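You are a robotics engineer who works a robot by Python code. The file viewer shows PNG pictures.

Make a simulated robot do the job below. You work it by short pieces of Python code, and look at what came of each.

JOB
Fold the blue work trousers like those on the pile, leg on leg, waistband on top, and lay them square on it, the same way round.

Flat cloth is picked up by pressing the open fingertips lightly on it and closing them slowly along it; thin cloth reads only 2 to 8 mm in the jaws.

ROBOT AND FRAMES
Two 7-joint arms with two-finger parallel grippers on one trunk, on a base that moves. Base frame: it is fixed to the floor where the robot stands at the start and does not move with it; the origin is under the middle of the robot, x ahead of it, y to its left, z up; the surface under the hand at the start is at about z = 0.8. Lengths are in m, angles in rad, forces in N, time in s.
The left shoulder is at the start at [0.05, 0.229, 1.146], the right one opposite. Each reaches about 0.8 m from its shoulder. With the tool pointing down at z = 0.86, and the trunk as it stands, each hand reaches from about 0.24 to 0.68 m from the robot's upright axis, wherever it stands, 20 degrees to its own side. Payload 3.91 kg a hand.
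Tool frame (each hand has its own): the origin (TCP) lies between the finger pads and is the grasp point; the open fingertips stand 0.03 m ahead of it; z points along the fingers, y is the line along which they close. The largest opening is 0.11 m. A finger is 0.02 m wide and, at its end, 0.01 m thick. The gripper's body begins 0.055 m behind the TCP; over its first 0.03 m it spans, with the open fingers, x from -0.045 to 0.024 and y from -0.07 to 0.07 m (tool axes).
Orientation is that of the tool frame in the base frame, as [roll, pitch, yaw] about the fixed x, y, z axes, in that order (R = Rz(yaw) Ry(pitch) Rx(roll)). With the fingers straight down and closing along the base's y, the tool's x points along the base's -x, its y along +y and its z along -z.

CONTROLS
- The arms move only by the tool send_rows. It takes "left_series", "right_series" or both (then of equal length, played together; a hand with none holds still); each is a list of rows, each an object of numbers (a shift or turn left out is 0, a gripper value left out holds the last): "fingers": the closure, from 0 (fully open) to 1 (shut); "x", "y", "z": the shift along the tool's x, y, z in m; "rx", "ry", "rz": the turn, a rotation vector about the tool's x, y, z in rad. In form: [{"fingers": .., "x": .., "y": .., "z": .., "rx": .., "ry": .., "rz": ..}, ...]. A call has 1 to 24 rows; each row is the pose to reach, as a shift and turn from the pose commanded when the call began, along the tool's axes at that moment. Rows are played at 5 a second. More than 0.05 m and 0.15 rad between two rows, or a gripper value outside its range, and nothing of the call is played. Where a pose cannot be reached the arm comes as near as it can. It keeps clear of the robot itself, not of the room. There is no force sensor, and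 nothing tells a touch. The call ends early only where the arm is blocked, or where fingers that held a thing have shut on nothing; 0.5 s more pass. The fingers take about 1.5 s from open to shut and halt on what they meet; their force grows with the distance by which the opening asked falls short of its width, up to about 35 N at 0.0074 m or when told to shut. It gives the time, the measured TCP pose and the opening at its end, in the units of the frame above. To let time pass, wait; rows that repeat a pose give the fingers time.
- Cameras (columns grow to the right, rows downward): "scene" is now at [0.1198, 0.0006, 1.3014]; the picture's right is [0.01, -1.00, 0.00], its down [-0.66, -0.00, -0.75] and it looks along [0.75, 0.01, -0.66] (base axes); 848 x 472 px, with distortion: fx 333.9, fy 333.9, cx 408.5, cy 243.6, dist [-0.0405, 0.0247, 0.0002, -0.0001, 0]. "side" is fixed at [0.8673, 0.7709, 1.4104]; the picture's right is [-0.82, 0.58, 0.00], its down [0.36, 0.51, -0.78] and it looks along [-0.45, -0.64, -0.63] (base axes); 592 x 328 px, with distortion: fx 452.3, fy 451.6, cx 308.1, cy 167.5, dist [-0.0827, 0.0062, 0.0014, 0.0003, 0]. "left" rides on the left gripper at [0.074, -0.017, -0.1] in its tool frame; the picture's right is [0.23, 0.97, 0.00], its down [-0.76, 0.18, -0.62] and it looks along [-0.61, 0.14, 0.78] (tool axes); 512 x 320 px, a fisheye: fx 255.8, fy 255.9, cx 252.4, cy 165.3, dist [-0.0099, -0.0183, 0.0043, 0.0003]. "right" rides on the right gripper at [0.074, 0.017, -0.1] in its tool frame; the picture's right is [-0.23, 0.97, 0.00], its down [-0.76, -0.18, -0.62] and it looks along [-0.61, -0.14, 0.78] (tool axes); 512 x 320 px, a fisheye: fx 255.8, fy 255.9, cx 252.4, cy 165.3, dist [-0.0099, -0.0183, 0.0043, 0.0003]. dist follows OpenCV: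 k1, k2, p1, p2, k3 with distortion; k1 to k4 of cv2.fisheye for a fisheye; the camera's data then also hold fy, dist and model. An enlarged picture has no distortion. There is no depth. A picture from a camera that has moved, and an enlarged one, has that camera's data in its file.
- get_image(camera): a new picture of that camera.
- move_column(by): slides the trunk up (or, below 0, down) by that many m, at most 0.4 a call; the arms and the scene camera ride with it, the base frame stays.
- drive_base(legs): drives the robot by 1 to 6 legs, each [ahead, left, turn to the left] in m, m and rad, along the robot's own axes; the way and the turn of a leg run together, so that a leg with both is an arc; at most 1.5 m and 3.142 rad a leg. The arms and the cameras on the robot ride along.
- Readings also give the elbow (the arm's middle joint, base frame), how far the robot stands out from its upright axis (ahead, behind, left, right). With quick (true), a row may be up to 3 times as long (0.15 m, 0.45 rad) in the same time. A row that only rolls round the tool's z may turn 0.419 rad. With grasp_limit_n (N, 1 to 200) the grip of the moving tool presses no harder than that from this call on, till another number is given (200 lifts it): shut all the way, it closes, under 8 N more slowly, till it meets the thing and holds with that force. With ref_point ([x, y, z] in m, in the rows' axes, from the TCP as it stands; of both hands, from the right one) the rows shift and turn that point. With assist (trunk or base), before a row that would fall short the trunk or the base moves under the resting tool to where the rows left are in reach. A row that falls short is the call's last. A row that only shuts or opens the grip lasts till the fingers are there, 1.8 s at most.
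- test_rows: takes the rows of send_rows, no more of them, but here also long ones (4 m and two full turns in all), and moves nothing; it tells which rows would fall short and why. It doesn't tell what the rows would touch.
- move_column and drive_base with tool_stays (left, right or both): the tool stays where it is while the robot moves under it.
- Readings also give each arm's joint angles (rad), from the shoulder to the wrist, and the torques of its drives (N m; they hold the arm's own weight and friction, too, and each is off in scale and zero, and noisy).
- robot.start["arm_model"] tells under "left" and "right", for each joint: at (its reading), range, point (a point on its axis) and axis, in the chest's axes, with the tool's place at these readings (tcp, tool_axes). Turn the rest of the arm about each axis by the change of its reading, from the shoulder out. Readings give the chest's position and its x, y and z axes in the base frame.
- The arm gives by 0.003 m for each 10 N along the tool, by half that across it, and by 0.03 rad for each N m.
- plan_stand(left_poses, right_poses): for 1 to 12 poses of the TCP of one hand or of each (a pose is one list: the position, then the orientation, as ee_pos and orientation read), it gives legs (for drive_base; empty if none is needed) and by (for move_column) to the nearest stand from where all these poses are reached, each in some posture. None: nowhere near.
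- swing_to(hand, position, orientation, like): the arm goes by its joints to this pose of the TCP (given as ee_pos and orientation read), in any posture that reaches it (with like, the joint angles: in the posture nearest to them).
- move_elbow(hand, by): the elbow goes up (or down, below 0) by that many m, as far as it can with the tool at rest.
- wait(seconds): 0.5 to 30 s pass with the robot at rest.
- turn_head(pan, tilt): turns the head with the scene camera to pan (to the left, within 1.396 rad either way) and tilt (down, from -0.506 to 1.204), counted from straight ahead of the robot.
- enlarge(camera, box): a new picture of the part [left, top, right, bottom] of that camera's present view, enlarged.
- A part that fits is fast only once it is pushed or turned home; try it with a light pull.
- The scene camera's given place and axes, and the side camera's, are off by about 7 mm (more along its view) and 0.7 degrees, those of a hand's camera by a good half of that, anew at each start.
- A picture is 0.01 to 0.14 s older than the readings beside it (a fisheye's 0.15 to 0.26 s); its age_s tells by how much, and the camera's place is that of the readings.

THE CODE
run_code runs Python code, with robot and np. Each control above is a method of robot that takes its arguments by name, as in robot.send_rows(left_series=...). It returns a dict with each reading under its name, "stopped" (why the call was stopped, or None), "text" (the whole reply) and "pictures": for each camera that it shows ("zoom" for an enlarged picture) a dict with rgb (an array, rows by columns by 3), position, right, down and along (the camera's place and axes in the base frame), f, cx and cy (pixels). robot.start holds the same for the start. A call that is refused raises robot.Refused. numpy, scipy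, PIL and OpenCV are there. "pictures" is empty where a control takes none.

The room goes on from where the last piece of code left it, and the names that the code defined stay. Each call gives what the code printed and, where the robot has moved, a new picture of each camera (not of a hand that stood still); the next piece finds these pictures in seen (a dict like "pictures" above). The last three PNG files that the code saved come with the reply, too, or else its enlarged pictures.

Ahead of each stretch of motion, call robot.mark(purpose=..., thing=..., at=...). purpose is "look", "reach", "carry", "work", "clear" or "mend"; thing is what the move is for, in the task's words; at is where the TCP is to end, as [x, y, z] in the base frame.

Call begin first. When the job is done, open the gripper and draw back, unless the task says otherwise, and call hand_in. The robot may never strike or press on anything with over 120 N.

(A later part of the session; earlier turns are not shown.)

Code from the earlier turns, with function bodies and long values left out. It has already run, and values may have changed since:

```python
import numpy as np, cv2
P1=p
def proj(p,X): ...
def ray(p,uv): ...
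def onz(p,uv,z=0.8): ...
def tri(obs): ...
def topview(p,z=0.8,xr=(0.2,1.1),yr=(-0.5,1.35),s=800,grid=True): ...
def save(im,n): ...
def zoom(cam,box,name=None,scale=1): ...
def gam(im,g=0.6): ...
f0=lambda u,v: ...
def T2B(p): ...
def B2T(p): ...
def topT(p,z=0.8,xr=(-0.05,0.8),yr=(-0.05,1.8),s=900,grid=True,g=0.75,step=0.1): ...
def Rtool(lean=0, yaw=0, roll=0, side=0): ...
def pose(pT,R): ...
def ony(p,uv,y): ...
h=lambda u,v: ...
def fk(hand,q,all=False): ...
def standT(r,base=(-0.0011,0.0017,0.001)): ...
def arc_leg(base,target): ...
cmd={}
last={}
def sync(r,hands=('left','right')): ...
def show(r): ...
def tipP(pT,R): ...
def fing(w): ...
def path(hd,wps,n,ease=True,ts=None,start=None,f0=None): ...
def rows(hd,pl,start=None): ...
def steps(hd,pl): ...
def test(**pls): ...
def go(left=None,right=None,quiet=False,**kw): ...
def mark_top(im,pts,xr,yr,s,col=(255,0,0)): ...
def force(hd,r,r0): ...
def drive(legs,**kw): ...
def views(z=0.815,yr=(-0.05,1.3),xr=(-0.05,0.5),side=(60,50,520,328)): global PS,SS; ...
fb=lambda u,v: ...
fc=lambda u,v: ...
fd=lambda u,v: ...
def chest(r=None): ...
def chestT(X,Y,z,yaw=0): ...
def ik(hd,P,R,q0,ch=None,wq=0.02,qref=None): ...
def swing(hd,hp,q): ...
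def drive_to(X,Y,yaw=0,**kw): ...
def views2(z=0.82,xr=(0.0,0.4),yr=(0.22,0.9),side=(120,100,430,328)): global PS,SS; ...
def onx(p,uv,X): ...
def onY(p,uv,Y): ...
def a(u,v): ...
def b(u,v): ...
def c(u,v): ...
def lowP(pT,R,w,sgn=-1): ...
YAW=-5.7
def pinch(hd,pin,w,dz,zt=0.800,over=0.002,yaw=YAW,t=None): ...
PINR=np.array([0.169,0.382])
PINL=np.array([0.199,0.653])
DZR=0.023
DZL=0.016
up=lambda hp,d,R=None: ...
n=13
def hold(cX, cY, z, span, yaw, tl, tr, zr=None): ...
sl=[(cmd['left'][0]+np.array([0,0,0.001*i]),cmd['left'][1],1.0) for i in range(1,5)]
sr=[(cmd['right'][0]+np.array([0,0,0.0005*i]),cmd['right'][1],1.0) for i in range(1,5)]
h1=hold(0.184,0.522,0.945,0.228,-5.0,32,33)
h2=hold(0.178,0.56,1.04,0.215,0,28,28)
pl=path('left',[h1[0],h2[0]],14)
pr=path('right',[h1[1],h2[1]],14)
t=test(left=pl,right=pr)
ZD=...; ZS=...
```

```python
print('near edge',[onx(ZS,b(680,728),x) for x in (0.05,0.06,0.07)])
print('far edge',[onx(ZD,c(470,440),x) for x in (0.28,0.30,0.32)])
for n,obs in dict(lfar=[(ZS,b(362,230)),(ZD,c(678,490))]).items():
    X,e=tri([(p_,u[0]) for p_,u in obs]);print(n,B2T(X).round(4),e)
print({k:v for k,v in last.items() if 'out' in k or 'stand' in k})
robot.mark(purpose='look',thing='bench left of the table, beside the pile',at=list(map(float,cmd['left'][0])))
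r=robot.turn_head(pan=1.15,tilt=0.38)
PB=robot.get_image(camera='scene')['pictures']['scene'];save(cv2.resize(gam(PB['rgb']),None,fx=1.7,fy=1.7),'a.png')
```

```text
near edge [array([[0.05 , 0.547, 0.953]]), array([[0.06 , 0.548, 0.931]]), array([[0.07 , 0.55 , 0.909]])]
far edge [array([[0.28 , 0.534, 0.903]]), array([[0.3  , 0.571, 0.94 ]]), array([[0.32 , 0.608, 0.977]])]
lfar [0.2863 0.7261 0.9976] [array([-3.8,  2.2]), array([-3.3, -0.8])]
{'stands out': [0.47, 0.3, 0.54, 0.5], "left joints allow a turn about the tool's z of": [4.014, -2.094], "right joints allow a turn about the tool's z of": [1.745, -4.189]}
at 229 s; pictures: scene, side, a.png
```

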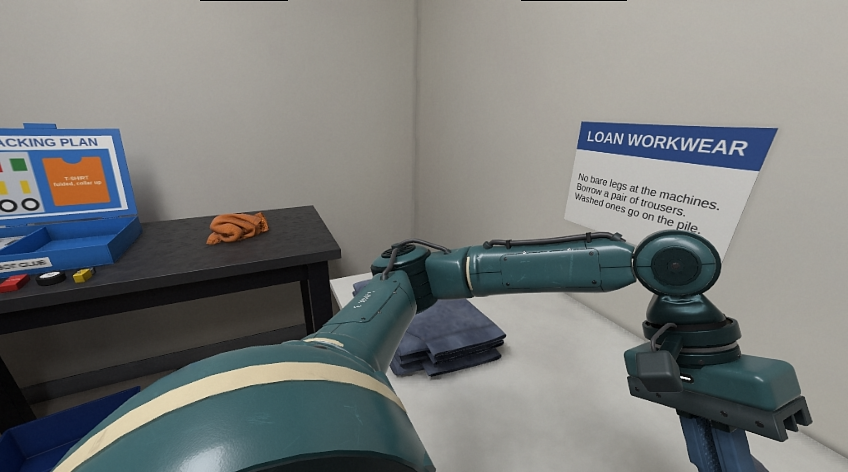

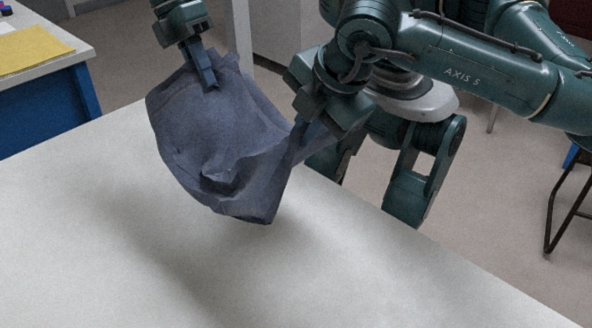

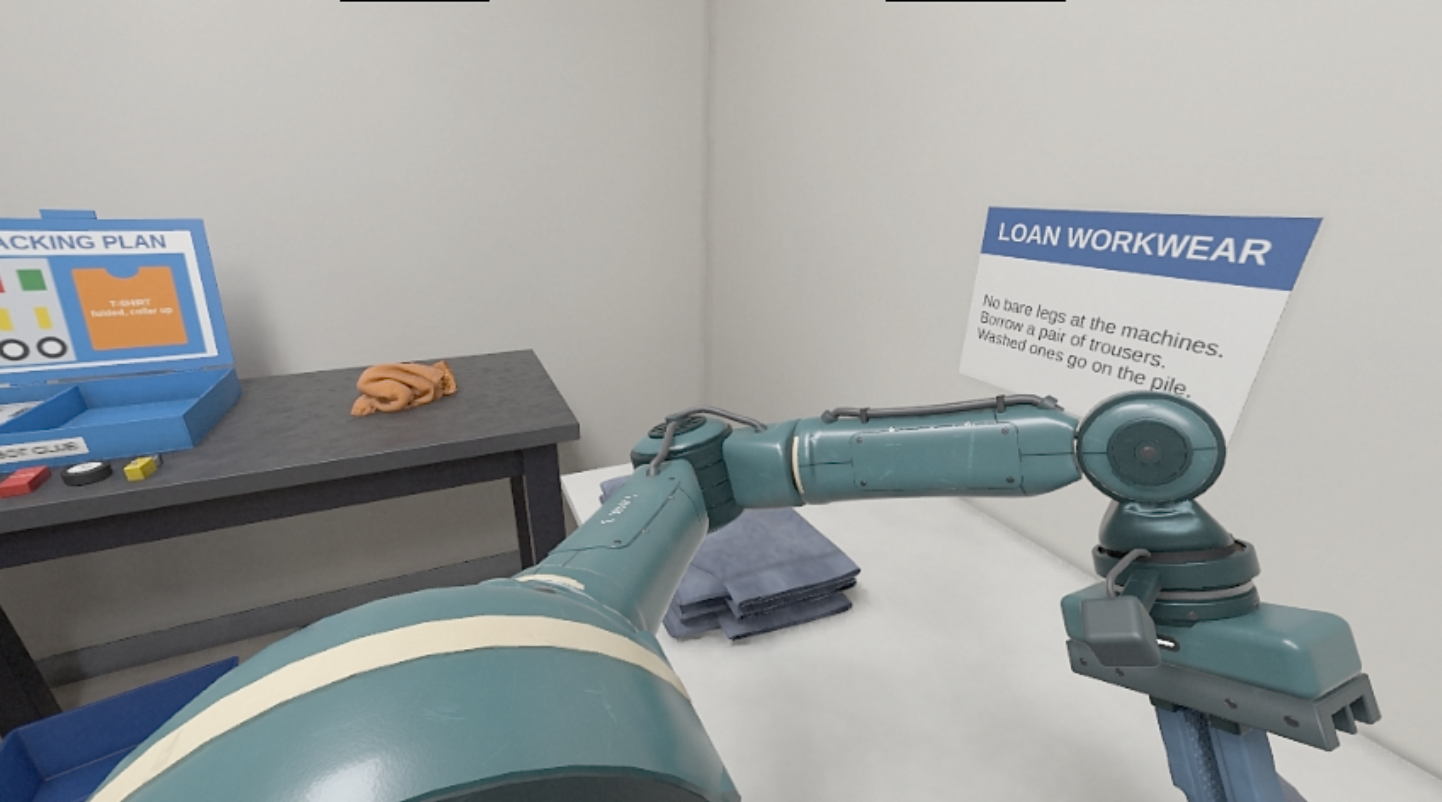

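```python
def d(u,v): return np.array([[u/1.7,v/1.7]])
print('table corner',B2T(onz(PB,d(562,476),0.8))[0].round(3))
print('floor/wall line',[B2T(onz(PB,d(*v),0.0))[0].round(3) for v in [(52,686),(270,628)]])
print('bench left leg foot?',[B2T(onz(PB,d(45,705),z))[0].round(3) for z in (0,0.2,0.4)])
for z in (0.75,0.8,0.85,0.9,0.95):
    print(z,'front',[B2T(onz(PB,d(*v),z))[0].round(2) for v in [(579,422),(0,512)]],'back',[B2T(onz(PB,d(*v),z))[0].round(2) for v in [(532,350)]])
for z in (0.1,0.2,0.3,0.4):
    print('bin rim',z,[B2T(onz(PB,d(*v),z))[0].round(2) for v in [(237,657),(20,728),(0,760),(0,800)]])
ZB=zoom('scene',[0,330,240,472]);save(cv2.resize(gam(ZB['rgb'],0.5),None,fx=1.4,fy=1.4),'a.png')
save(cv2.resize(gam(P1['rgb']),None,fx=1.6,fy=1.6),'b.png')
```

```text
table corner [-0.007  1.682  0.8  ]
floor/wall line [array([-1.403,  2.508,  0.   ]), array([-0.886,  2.526,  0.   ])]
bench left leg foot? [array([-1.381,  2.429,  0.   ]), array([-1.203,  2.161,  0.2  ]), array([-1.024,  1.894,  0.4  ])]
0.75 front [array([0.11, 2.08, 0.75]), array([-1.06,  2.08,  0.75])] back [array([0.11, 2.9 , 0.75])]
0.8 front [array([0.09, 1.96, 0.8 ]), array([-0.99,  1.96,  0.8 ])] back [array([0.09, 2.71, 0.8 ])]
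0.85 front [array([0.07, 1.84, 0.85]), array([-0.91,  1.83,  0.85])] back [array([0.06, 2.52, 0.85])]
0.9 front [array([0.04, 1.72, 0.9 ]), array([-0.84,  1.71,  0.9 ])] back [array([0.04, 2.33, 0.9 ])]
0.95 front [array([0.02, 1.59, 0.95]), array([-0.77,  1.59,  0.95])] back [array([0.02, 2.15, 0.95])]
bin rim 0.1 [array([-0.89,  2.28,  0.1 ]), array([-1.3 ,  2.23,  0.1 ]), array([-1.29,  2.14,  0.1 ]), array([-1.23,  2.01,  0.1 ])]
bin rim 0.2 [array([-0.83,  2.15,  0.2 ]), array([-1.21,  2.1 ,  0.2 ]), array([-1.2 ,  2.02,  0.2 ]), array([-1.14,  1.9 ,  0.2 ])]
bin rim 0.3 [array([-0.78,  2.02,  0.3 ]), array([-1.12,  1.97,  0.3 ]), array([-1.11,  1.9 ,  0.3 ]), array([-1.06,  1.79,  0.3 ])]
bin rim 0.4 [array([-0.72,  1.89,  0.4 ]), array([-1.03,  1.85,  0.4 ]), array([-1.02,  1.77,  0.4 ]), array([-0.97,  1.68,  0.4 ])]
at 229 s; pictures: a.png, b.png
```

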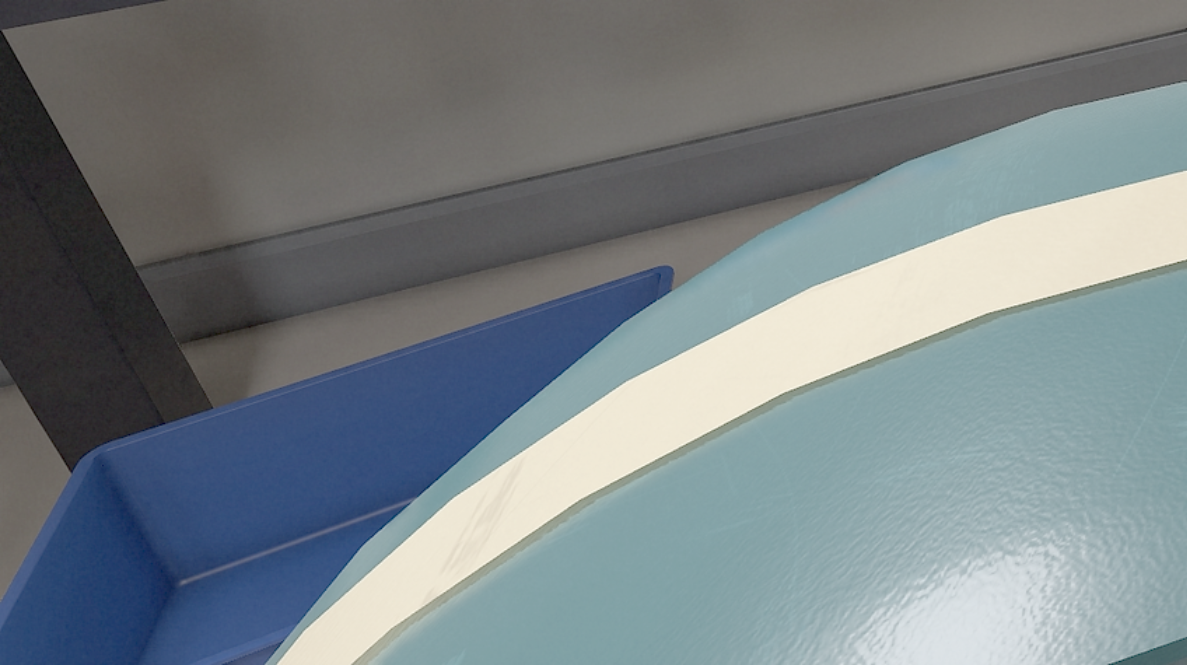

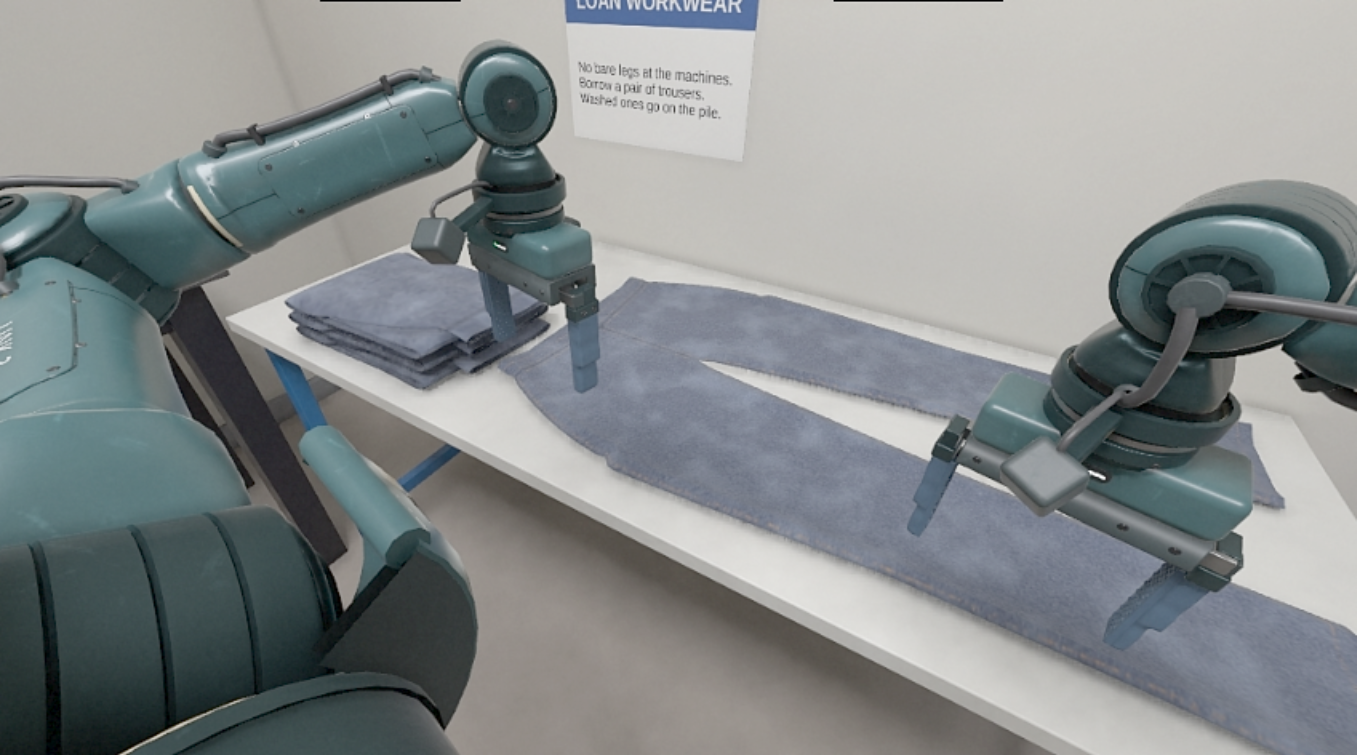

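```python
robot.mark(purpose='carry',thing='folded blue work trousers, to the pile',at=list(map(float,T2B([0.177,1.125,1.066]))))
r=robot.turn_head(pan=0.2,tilt=0.8);last.update(r)
r=drive_to(-0.24,1.21)
PS=robot.get_image(camera='scene')['pictures']['scene']
save(topT(PS,0.875,xr=(-0.03,0.4),yr=(1.0,1.6),s=1900,step=0.05),'t1.png')
```

```text
t 236.9 stopped None base T [-0.237  1.224] 0.33 chest z 1.1668
  left tcp [0.1829 1.3747 1.0649] tip [0.1827 1.3606 1.0384] w 0.0086 elbow [0.007 1.69  1.141] q [1.398, 0.937, -1.138, 1.941, 1.852, -1.473, 1.0] tau [11.61, 0.45, 6.49, -0.1, 0.3, 0.39, 0.07]
  right tcp [0.1794 1.1319 1.0652] tip [0.1794 1.1461 1.0387] w 0.0134 elbow [0.048 0.789 1.137] q [1.41, 0.773, -1.155, 1.958, 1.763, -1.44, 1.196] tau [13.57, 0.34, 8.38, 0.5, 0.2, 0.7, 0.02]
at 238 s; pictures: scene, right, left, side, t1.png
```

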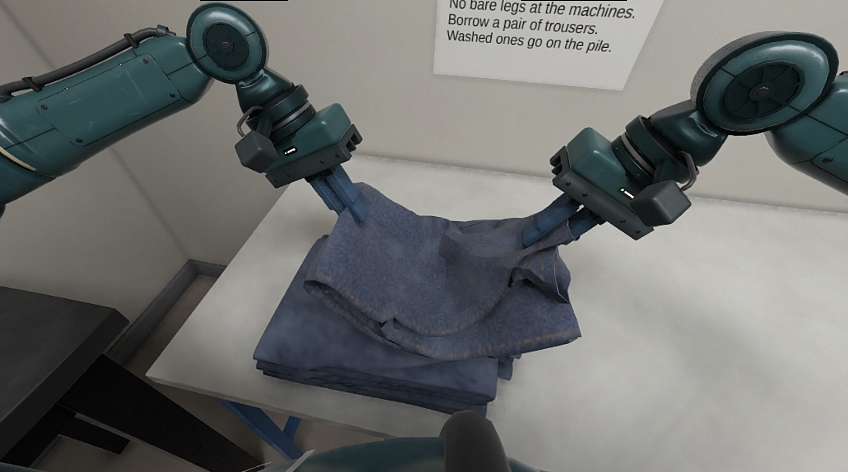

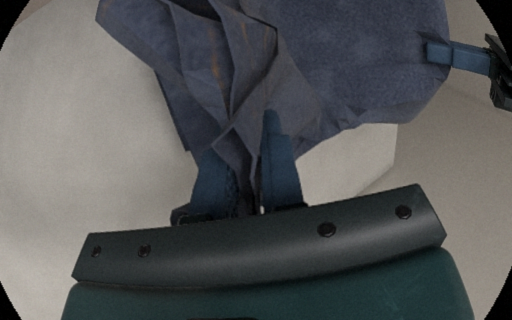

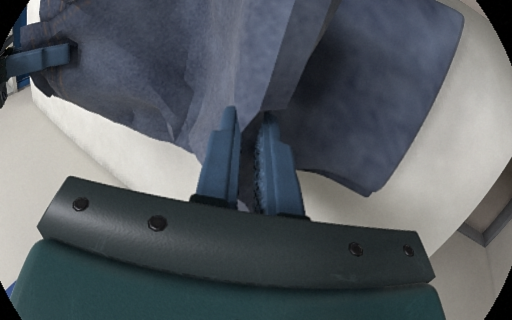

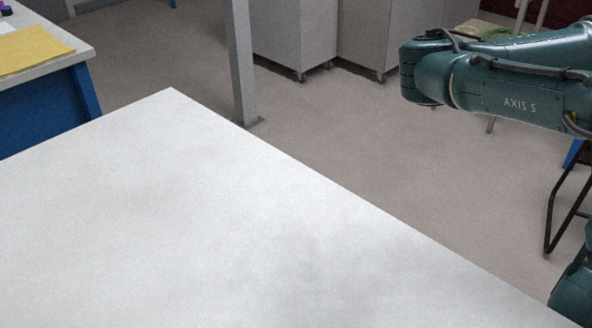

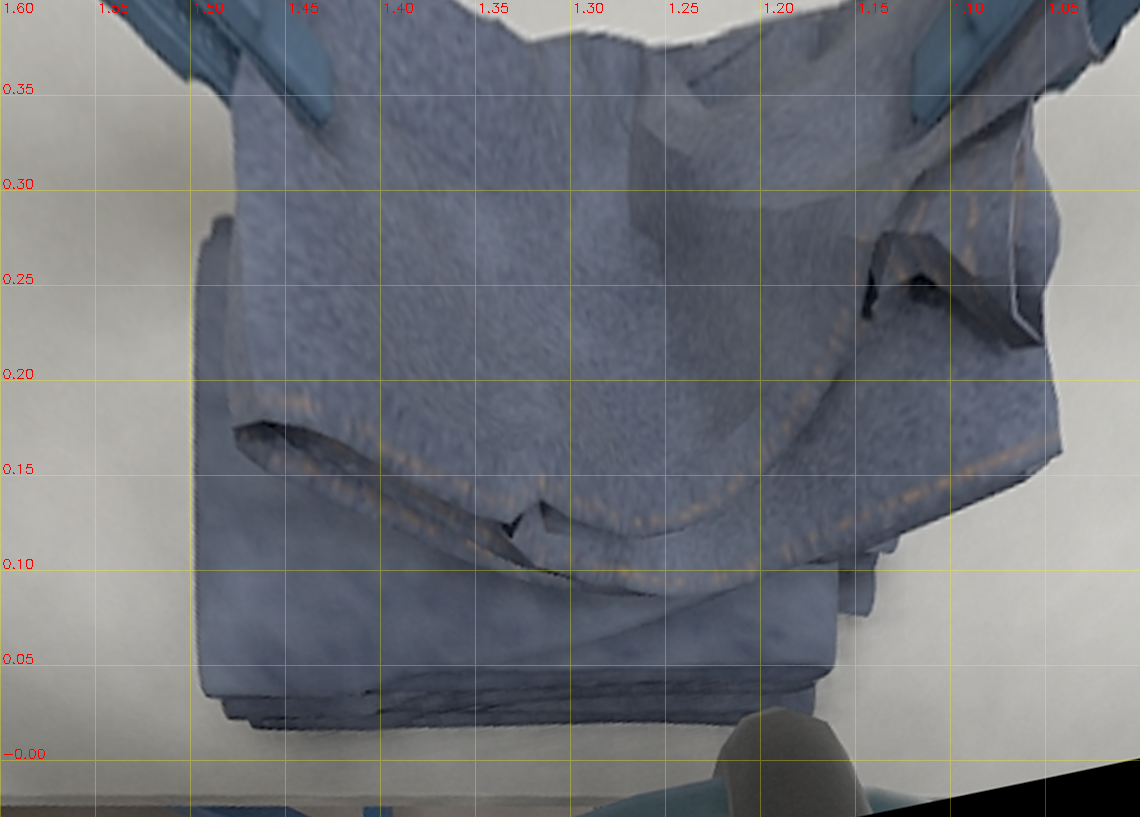

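```python
ZS=zoom('scene',[230,210,600,430]); save(cv2.resize(gam(ZS['rgb'],0.55),None,fx=1.6,fy=1.6,interpolation=cv2.INTER_CUBIC),'b.png')
ZL=zoom('left',[270,0,490,220]); save(cv2.resize(gam(ZL['rgb'],0.55),None,fx=2,fy=2,interpolation=cv2.INTER_CUBIC),'a.png')
ZR=zoom('right',[90,20,290,240]); save(cv2.resize(gam(ZR['rgb'],0.5),None,fx=2,fy=2,interpolation=cv2.INTER_CUBIC),'c.png')
```

```text
at 239 s; pictures: b.png, a.png, c.png
```

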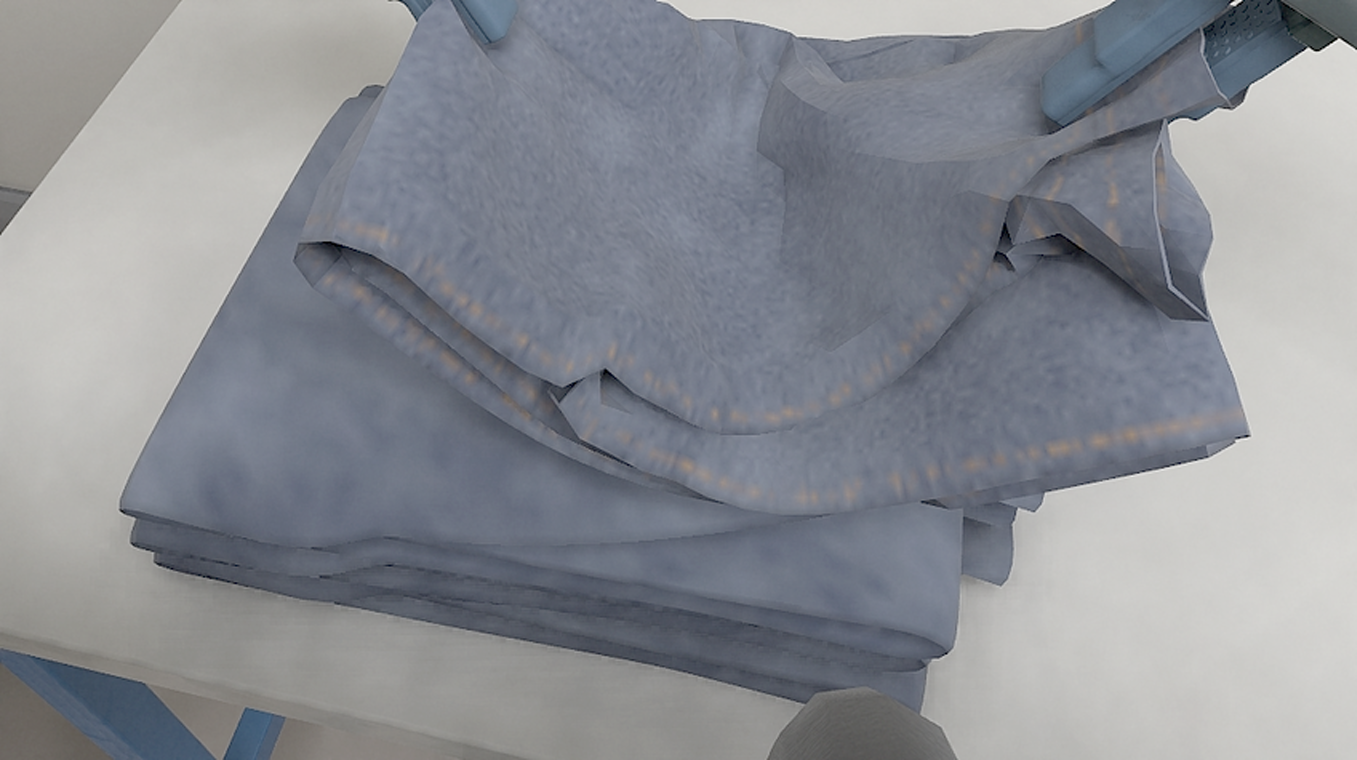

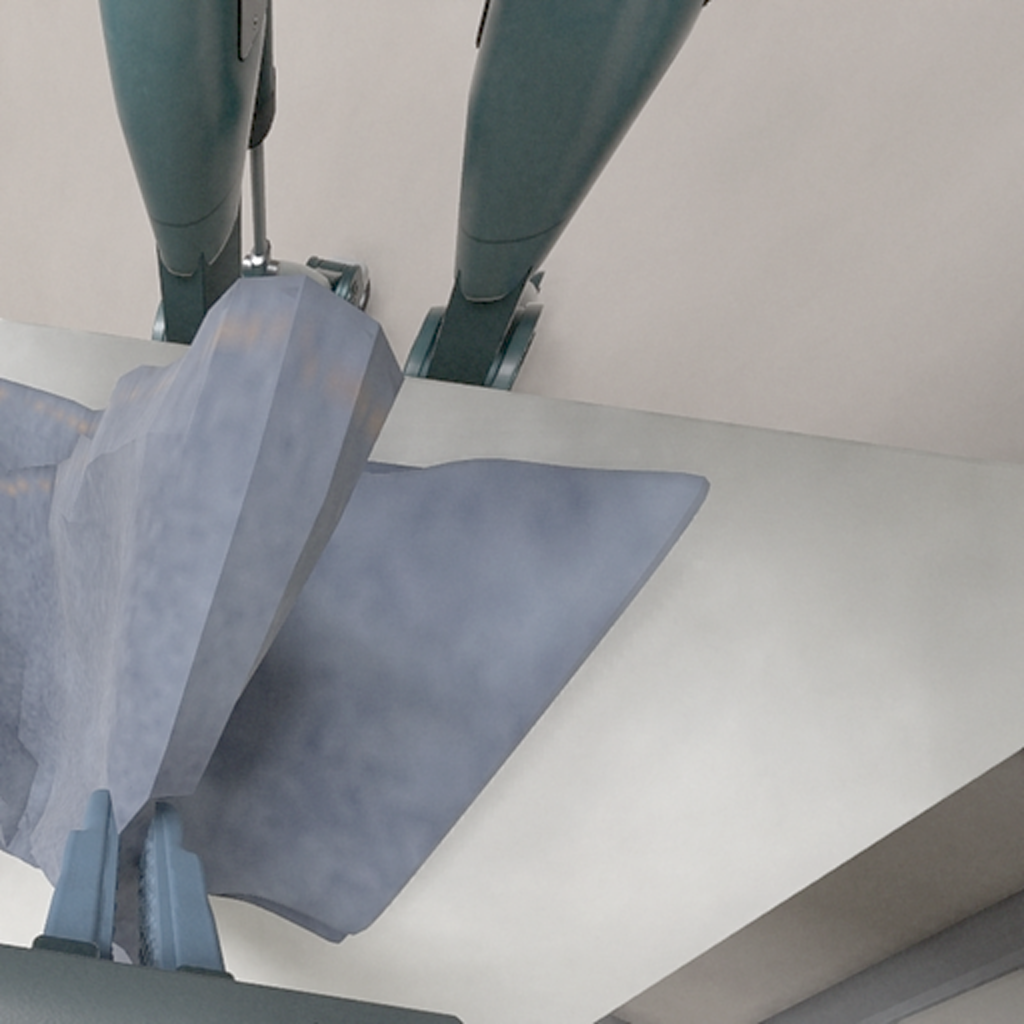

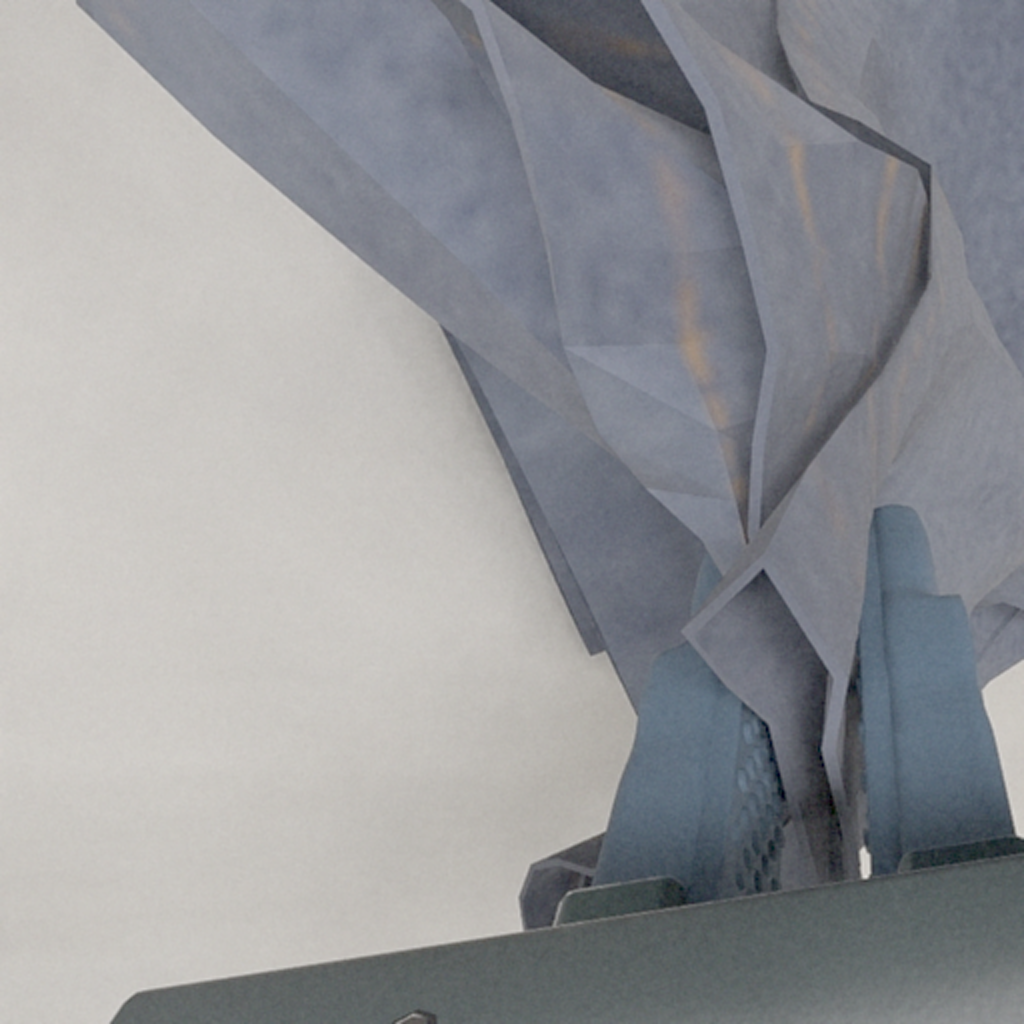

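```python
for n,obs in dict(nl=[(ZS,b(120,508)),(ZL,a(708,482))],fl=[(ZS,b(345,101)),(ZL,a(372,925))],fl2=[(ZS,b(368,87)),(ZL,a(337,941))],bump=[(ZS,b(385,537)),(ZL,a(415,469))]).items():
    X,e=tri([(p_,u[0]) for p_,u in obs]);print(n,B2T(X).round(4),e)
for z in (0.865,0.875):
    print(z,'near right',[B2T(onz(ZS,b(*v),z))[0].round(3) for v in [(952,650),(962,510),(1040,508),(120,508),(345,101)]])
    print(z,'waist edge R cam',[B2T(onz(ZR,a(*v),z))[0].round(3) for v in [(447,330),(636,712)]])
print('table edge',[B2T(onz(ZS,b(*v),0.8))[0].round(3) for v in [(0,635),(530,755)]],[B2T(onz(ZL,a(*v),0.8))[0].round(3) for v in [(20,322),(1000,463)]])
print('bottom pair near edge',[B2T(onz(ZS,b(*v),0.803))[0].round(3) for v in [(160,568),(800,703)]])
```

```text
nl [0.0372 1.4912 0.8701] [array([ 5.5, -0.4]), array([ 7.2, -2.1])]
fl [0.2687 1.4914 0.878 ] [array([ 0.6, -0.3]), array([ 0.4, -0.1])]
fl2 [0.2915 1.4835 0.8731] [array([ 5.5, -4.1]), array([ 4.1, -1.4])]
bump [0.0489 1.3858 0.865 ] [array([ 0.1, -0. ]), array([ 0.1, -0. ])]
0.865 near right [array([0.051, 1.16 , 0.865]), array([0.108, 1.157, 0.865]), array([0.116, 1.126, 0.865]), array([0.038, 1.497, 0.865]), array([0.28 , 1.499, 0.865])]
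0.865 waist edge R cam [array([0.156, 1.119, 0.865]), array([0.302, 1.119, 0.865])]
0.875 near right [array([0.048, 1.161, 0.875]), array([0.103, 1.159, 0.875]), array([0.111, 1.128, 0.875]), array([0.034, 1.492, 0.875]), array([0.271, 1.493, 0.875])]
0.875 waist edge R cam [array([0.154, 1.118, 0.875]), array([0.295, 1.119, 0.875])]
table edge [array([-0.002,  1.556,  0.8  ]), array([-0.   ,  1.316,  0.8  ])] [array([0.003, 1.096, 0.8  ]), array([0.004, 1.589, 0.8  ])]
bottom pair near edge [array([0.038, 1.501, 0.803]), array([0.041, 1.21 , 0.803])]
at 239 s; pictures: none, as the robot has not moved
```

```python
CX,CY,YW=0.169,1.318,1.1
h1=hold(CX+0.002,CY-0.012,1.03,0.217,0.8,29,29);h2=hold(CX,CY,0.992,0.224,YW,31,31)
pl=path('left',[h1[0],h2[0]],10);pr=path('right',[h1[1],h2[1]],10)
# test the rest of the way as well
hs=[hold(CX,CY,0.955,0.262,YW,38,38),hold(CX,CY,0.92,0.287,YW,47,47),hold(CX,CY,0.894,0.298,YW,56,56)]
t=test(left=pl+path('left',[h[0] for h in hs],12,start=pl[-1][:2]),right=pr+path('right',[h[1] for h in hs],12,start=pr[-1][:2]))
if 'every row' in t['text']:
    robot.mark(purpose='carry',thing='folded blue work trousers, onto the pile',at=list(map(float,hs[-1][1][0])))
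    r=go(left=pl,right=pr)
    ZS=zoom('scene',[200,180,600,430]); save(cv2.resize(gam(ZS['rgb'],0.55),None,fx=1.6,fy=1.6,interpolation=cv2.INTER_CUBIC),'b.png')
```

```text
{'left': (np.float64(0.0134), 0.049), 'right': (np.float64(0.0134), 0.049)}
every row is in reach
t 241.8 stopped None base T [-0.237  1.224] 0.33 chest z 1.1668
  left tcp [0.1673 1.4454 1.0186] tip [0.1675 1.4299 0.9929] w 0.0086 elbow [-0.064  1.731  1.13 ] q [1.22, 1.194, -1.108, 1.986, 1.899, -1.363, 0.761] tau [10.12, 1.82, 6.46, 0.26, 0.48, 0.35, 0.1]
  right tcp [0.1701 1.1909 1.018 ] tip [0.1698 1.2063 0.9922] w 0.0134 elbow [0.068 0.821 1.108] q [1.316, 0.644, -1.222, 1.962, 1.621, -1.312, 1.255] tau [13.67, -1.14, 7.62, 1.05, 0.16, 0.73, 0.03]
  err left [-0.6 -0.   0.9] rot [0.004 0.002 0.004]
  err right [0.1 0.4 0.3] rot [0.002 0.002 0.003]
at 242 s; pictures: scene, right, left, side, b.png
```

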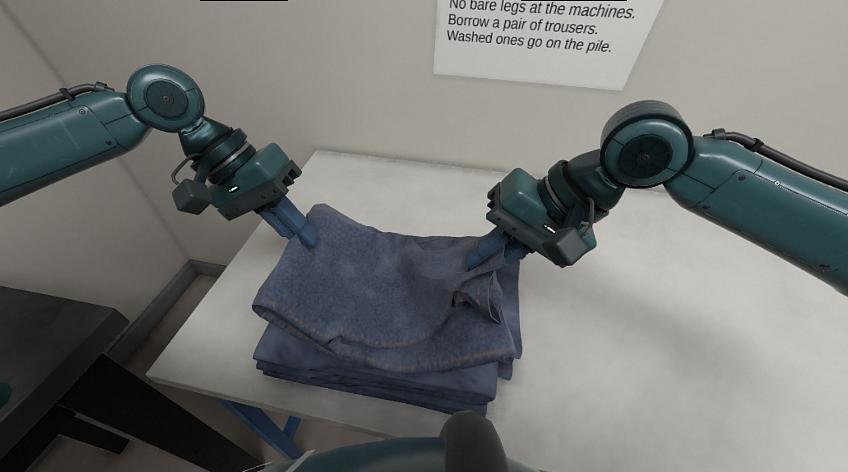

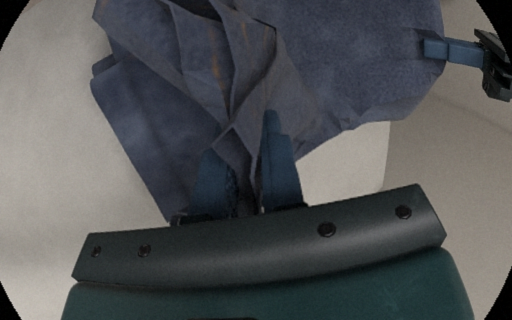

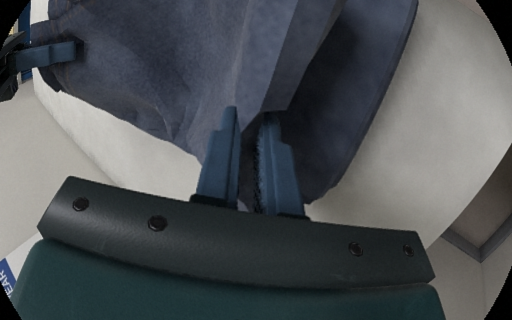

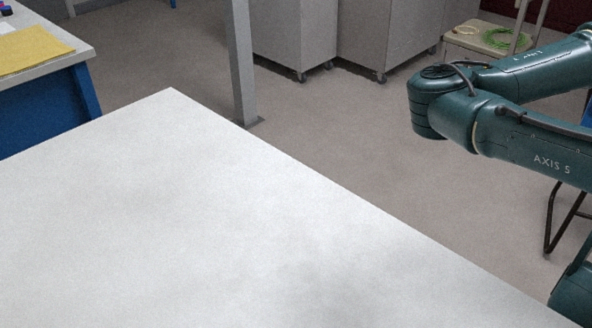

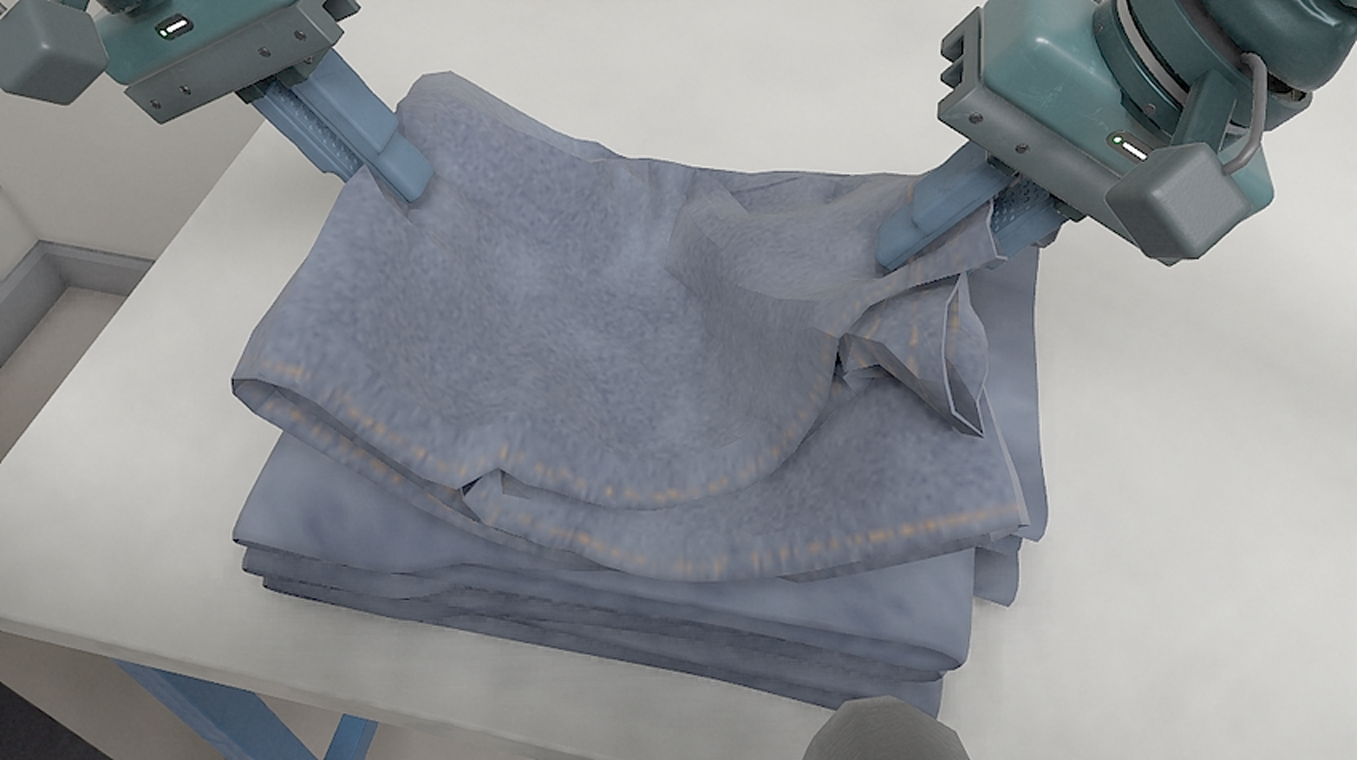

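```python
hs=[hold(CX,CY,0.957,0.262,YW,38,38),hold(CX,CY,0.925,0.286,YW,47,47),hold(CX,CY,0.905,0.296,YW,53,53)]
pl=path('left',[h[0] for h in hs],12);pr=path('right',[h[1] for h in hs],12)
t=test(left=pl,right=pr)
if 'every row' in t['text']:
    r=go(left=pl,right=pr)
    ZS=zoom('scene',[200,200,600,440]); save(cv2.resize(gam(ZS['rgb'],0.55),None,fx=1.6,fy=1.6,interpolation=cv2.INTER_CUBIC),'b.png')
    save(topT(ZS,0.885,xr=(-0.01,0.37),yr=(1.05,1.56),s=2100,step=0.05),'t1.png')
```

```text
{'left': (np.float64(0.0116), 0.043), 'right': (np.float64(0.0116), 0.043)}
every row is in reach
t 245.1 stopped None base T [-0.237  1.224] 0.33 chest z 1.1668
  left tcp [0.1665 1.4891 0.9249] tip [0.167  1.4651 0.9068] w 0.0084 elbow [-0.11   1.744  1.107] q [0.845, 1.302, -1.115, 1.752, 2.293, -1.093, 0.093] tau [7.73, 5.78, 5.31, 0.73, 0.3, 0.17, 0.12]
  right tcp [0.1704 1.1457 0.9245] tip [0.17   1.1696 0.9065] w 0.0134 elbow [-0.017  0.761  1.043] q [0.894, 0.897, -1.154, 1.929, 1.81, -0.887, 0.688] tau [10.68, 2.41, 5.58, 2.24, 0.31, 0.19, 0.06]
  err left [-1.  -0.9  1.8] rot [-0.001  0.001  0.003]
  err right [-0.1 -0.4  1.4] rot [-0.002 -0.003 -0.001]
at 245 s; pictures: scene, right, left, side, b.png, t1.png
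```

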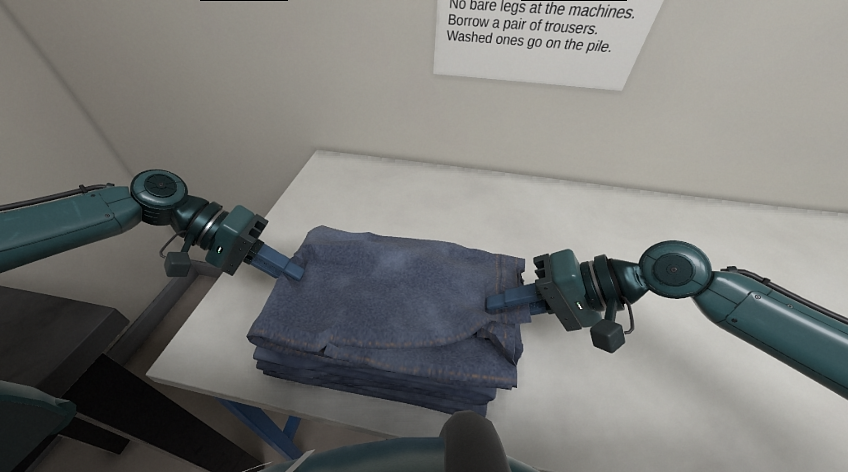

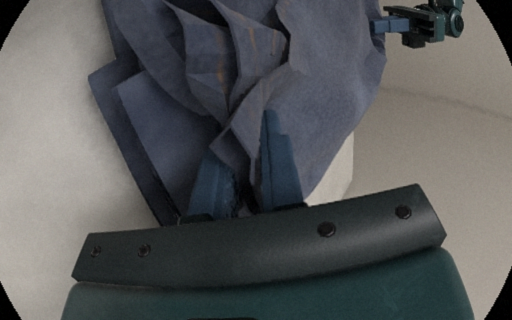

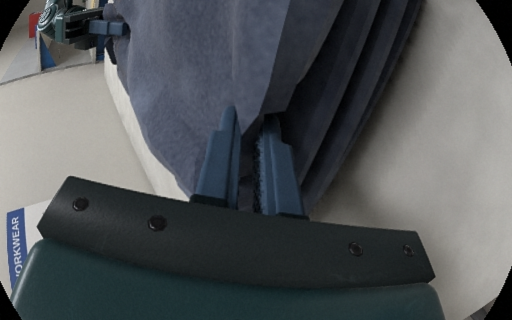

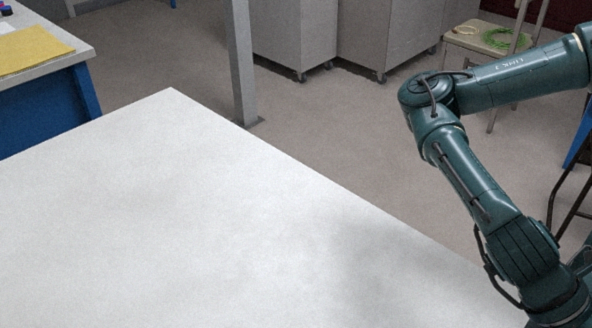

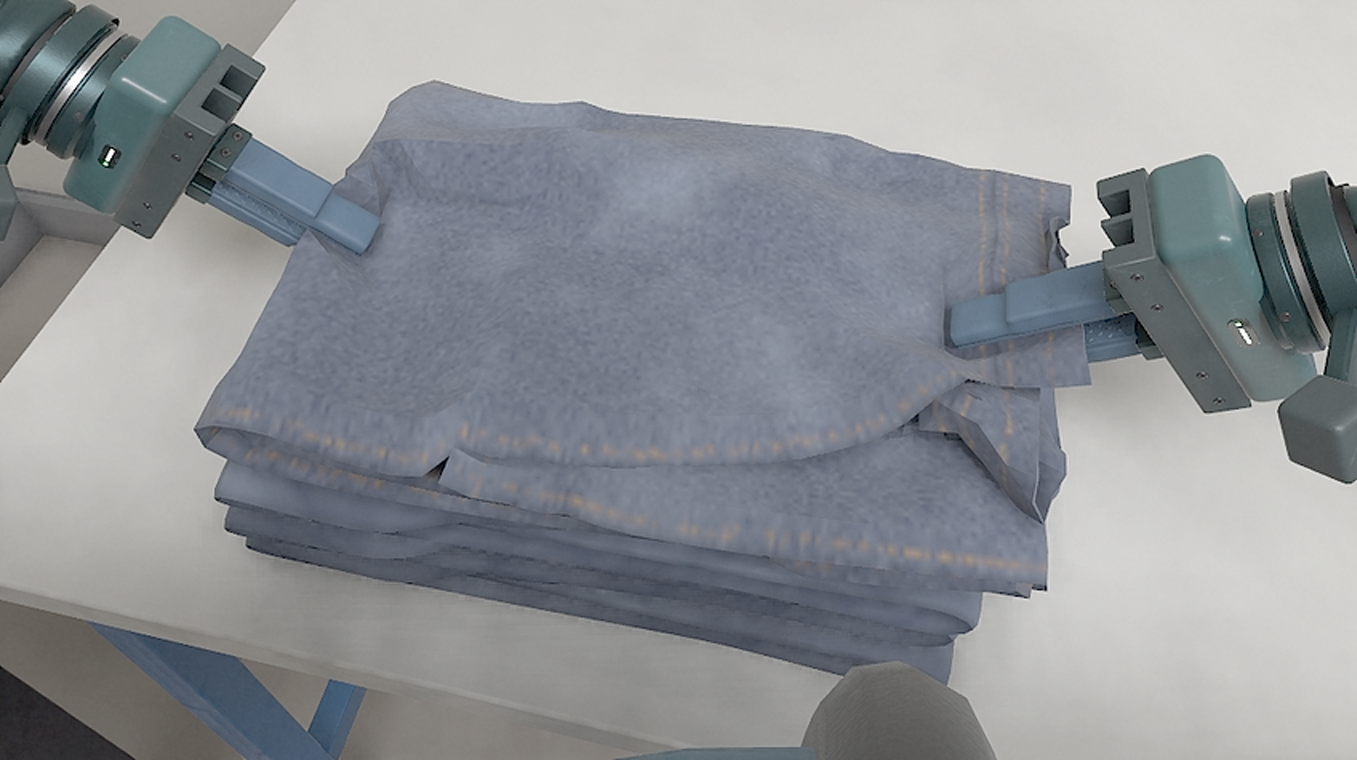

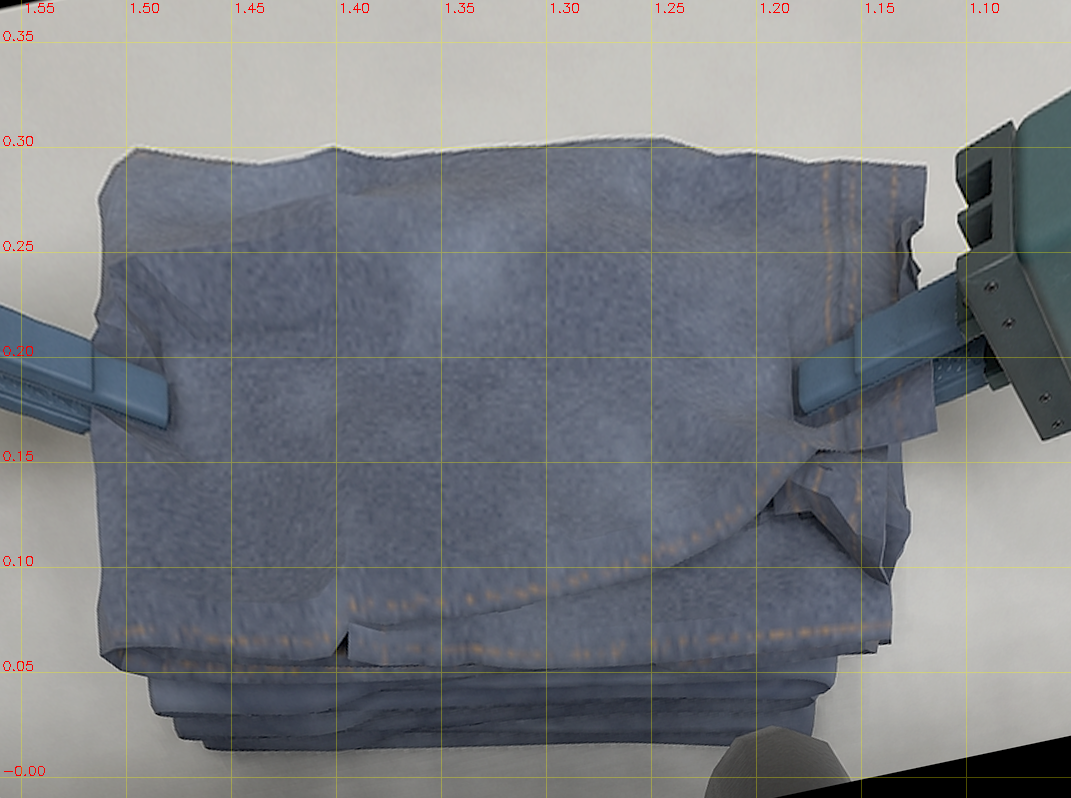

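```python
h=hold(CX-0.001,CY+0.003,0.891,0.298,YW,57,57,zr=0.892)
pl=path('left',[h[0]],4);pr=path('right',[h[1]],4)
t=test(left=pl,right=pr)
if 'every row' in t['text']:
    r=go(left=pl,right=pr)
    def rel(hd,w0):
        s=1 if hd=='left' else -1   # side of the lower finger
        P,R=cmd[hd];low=B2T(P+R.apply([0,s*w0/2,0.03]))
        o=[lowP(low,R,wd,sgn=s)+(fing(wd),) for wd in (w0+0.012,w0+0.024,0.045)]
        R2=Rtool(side=-s*52,yaw=YW)
        out=path(hd,[lowP(low+[0,s*0.03,0.0],R,0.055,sgn=s)+(fing(0.055),),lowP(low+[0,s*0.062,0.003],R,0.06,sgn=s)+(fing(0.06),),lowP(low+[0,s*0.075,0.035],R2,0.07,sgn=s)+(fing(0.07),)],10,start=o[-1][:2],f0=fing(0.045))
        return o+out
    pl=rel('left',0.009);pr=rel('right',0.0135)
    t=test(left=pl,right=pr)
    if 'every row' in t['text']:
        robot.mark(purpose='clear',thing='folded blue work trousers on the pile',at=list(map(float,pr[-1][0])))
        r=go(left=pl,right=pr)
    ZS=zoom('scene',[200,200,600,440]); save(cv2.resize(gam(ZS['rgb'],0.55),None,fx=1.6,fy=1.6,interpolation=cv2.INTER_CUBIC),'b.png')
    save(topT(ZS,0.89,xr=(-0.01,0.37),yr=(1.05,1.56),s=2100,step=0.05),'t1.png')
```

```text
{'left': (np.float64(0.0051), 0.021), 'right': (np.float64(0.0045), 0.021)}
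every row is in reach
t 246.5 stopped None base T [-0.237  1.224] 0.33 chest z 1.1669
  left tcp [0.1665 1.494  0.9139] tip [0.1672 1.4686 0.8978] w 0.0086 elbow [-0.112  1.743  1.1  ] q [0.78, 1.293, -1.105, 1.691, 2.4, -1.089, -0.037] tau [3.81, 6.52, 2.25, -0.55, -1.01, -0.22, 0.03]
  right tcp [0.1683 1.1475 0.9148] tip [0.1678 1.1729 0.8988] w 0.0134 elbow [-0.027  0.762  1.03 ] q [0.817, 0.892, -1.122, 1.895, 1.892, -0.841, 0.559] tau [7.75, 3.47, 3.46, -0.34, -0.88, -0.17, -0.01]
  err left [ 0.  -1.2  6.6] rot [ 0.011 -0.008  0.006]
  err right [-1.2  0.7  6.5] rot [-0.014 -0.001 -0.005]
{'left': (np.float64(0.0145), 0.027), 'right': (np.float64(0.0145), 0.027)}
every row is in reach
t 250.2 stopped None base T [-0.237  1.224] 0.33 chest z 1.1668
  left tcp [0.1663 1.5496 0.9691] tip [0.1668 1.526  0.9506] w 0.0703 elbow [-0.13   1.752  1.129] q [0.866, 1.398, -1.021, 1.672, 2.358, -1.278, 0.059] tau [7.04, 5.52, 5.74, 0.65, 0.75, 0.12, 0.0]
  right tcp [0.1688 1.0916 0.9679] tip [0.1684 1.1152 0.9494] w 0.0697 elbow [-0.044  0.732  1.07 ] q [0.908, 1.047, -1.035, 1.976, 1.946, -1.009, 0.637] tau [9.69, 2.32, 7.02, 1.92, 0.55, 0.38, 0.07]
  err left [-0.6  0.   0.8] rot [-0.002 -0.001 -0.004]
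  err right [-0.4  0.3  0.5] rot [-0.    -0.003  0.   ]
at 250 s; pictures: scene, right, left, side, b.png, t1.png
```

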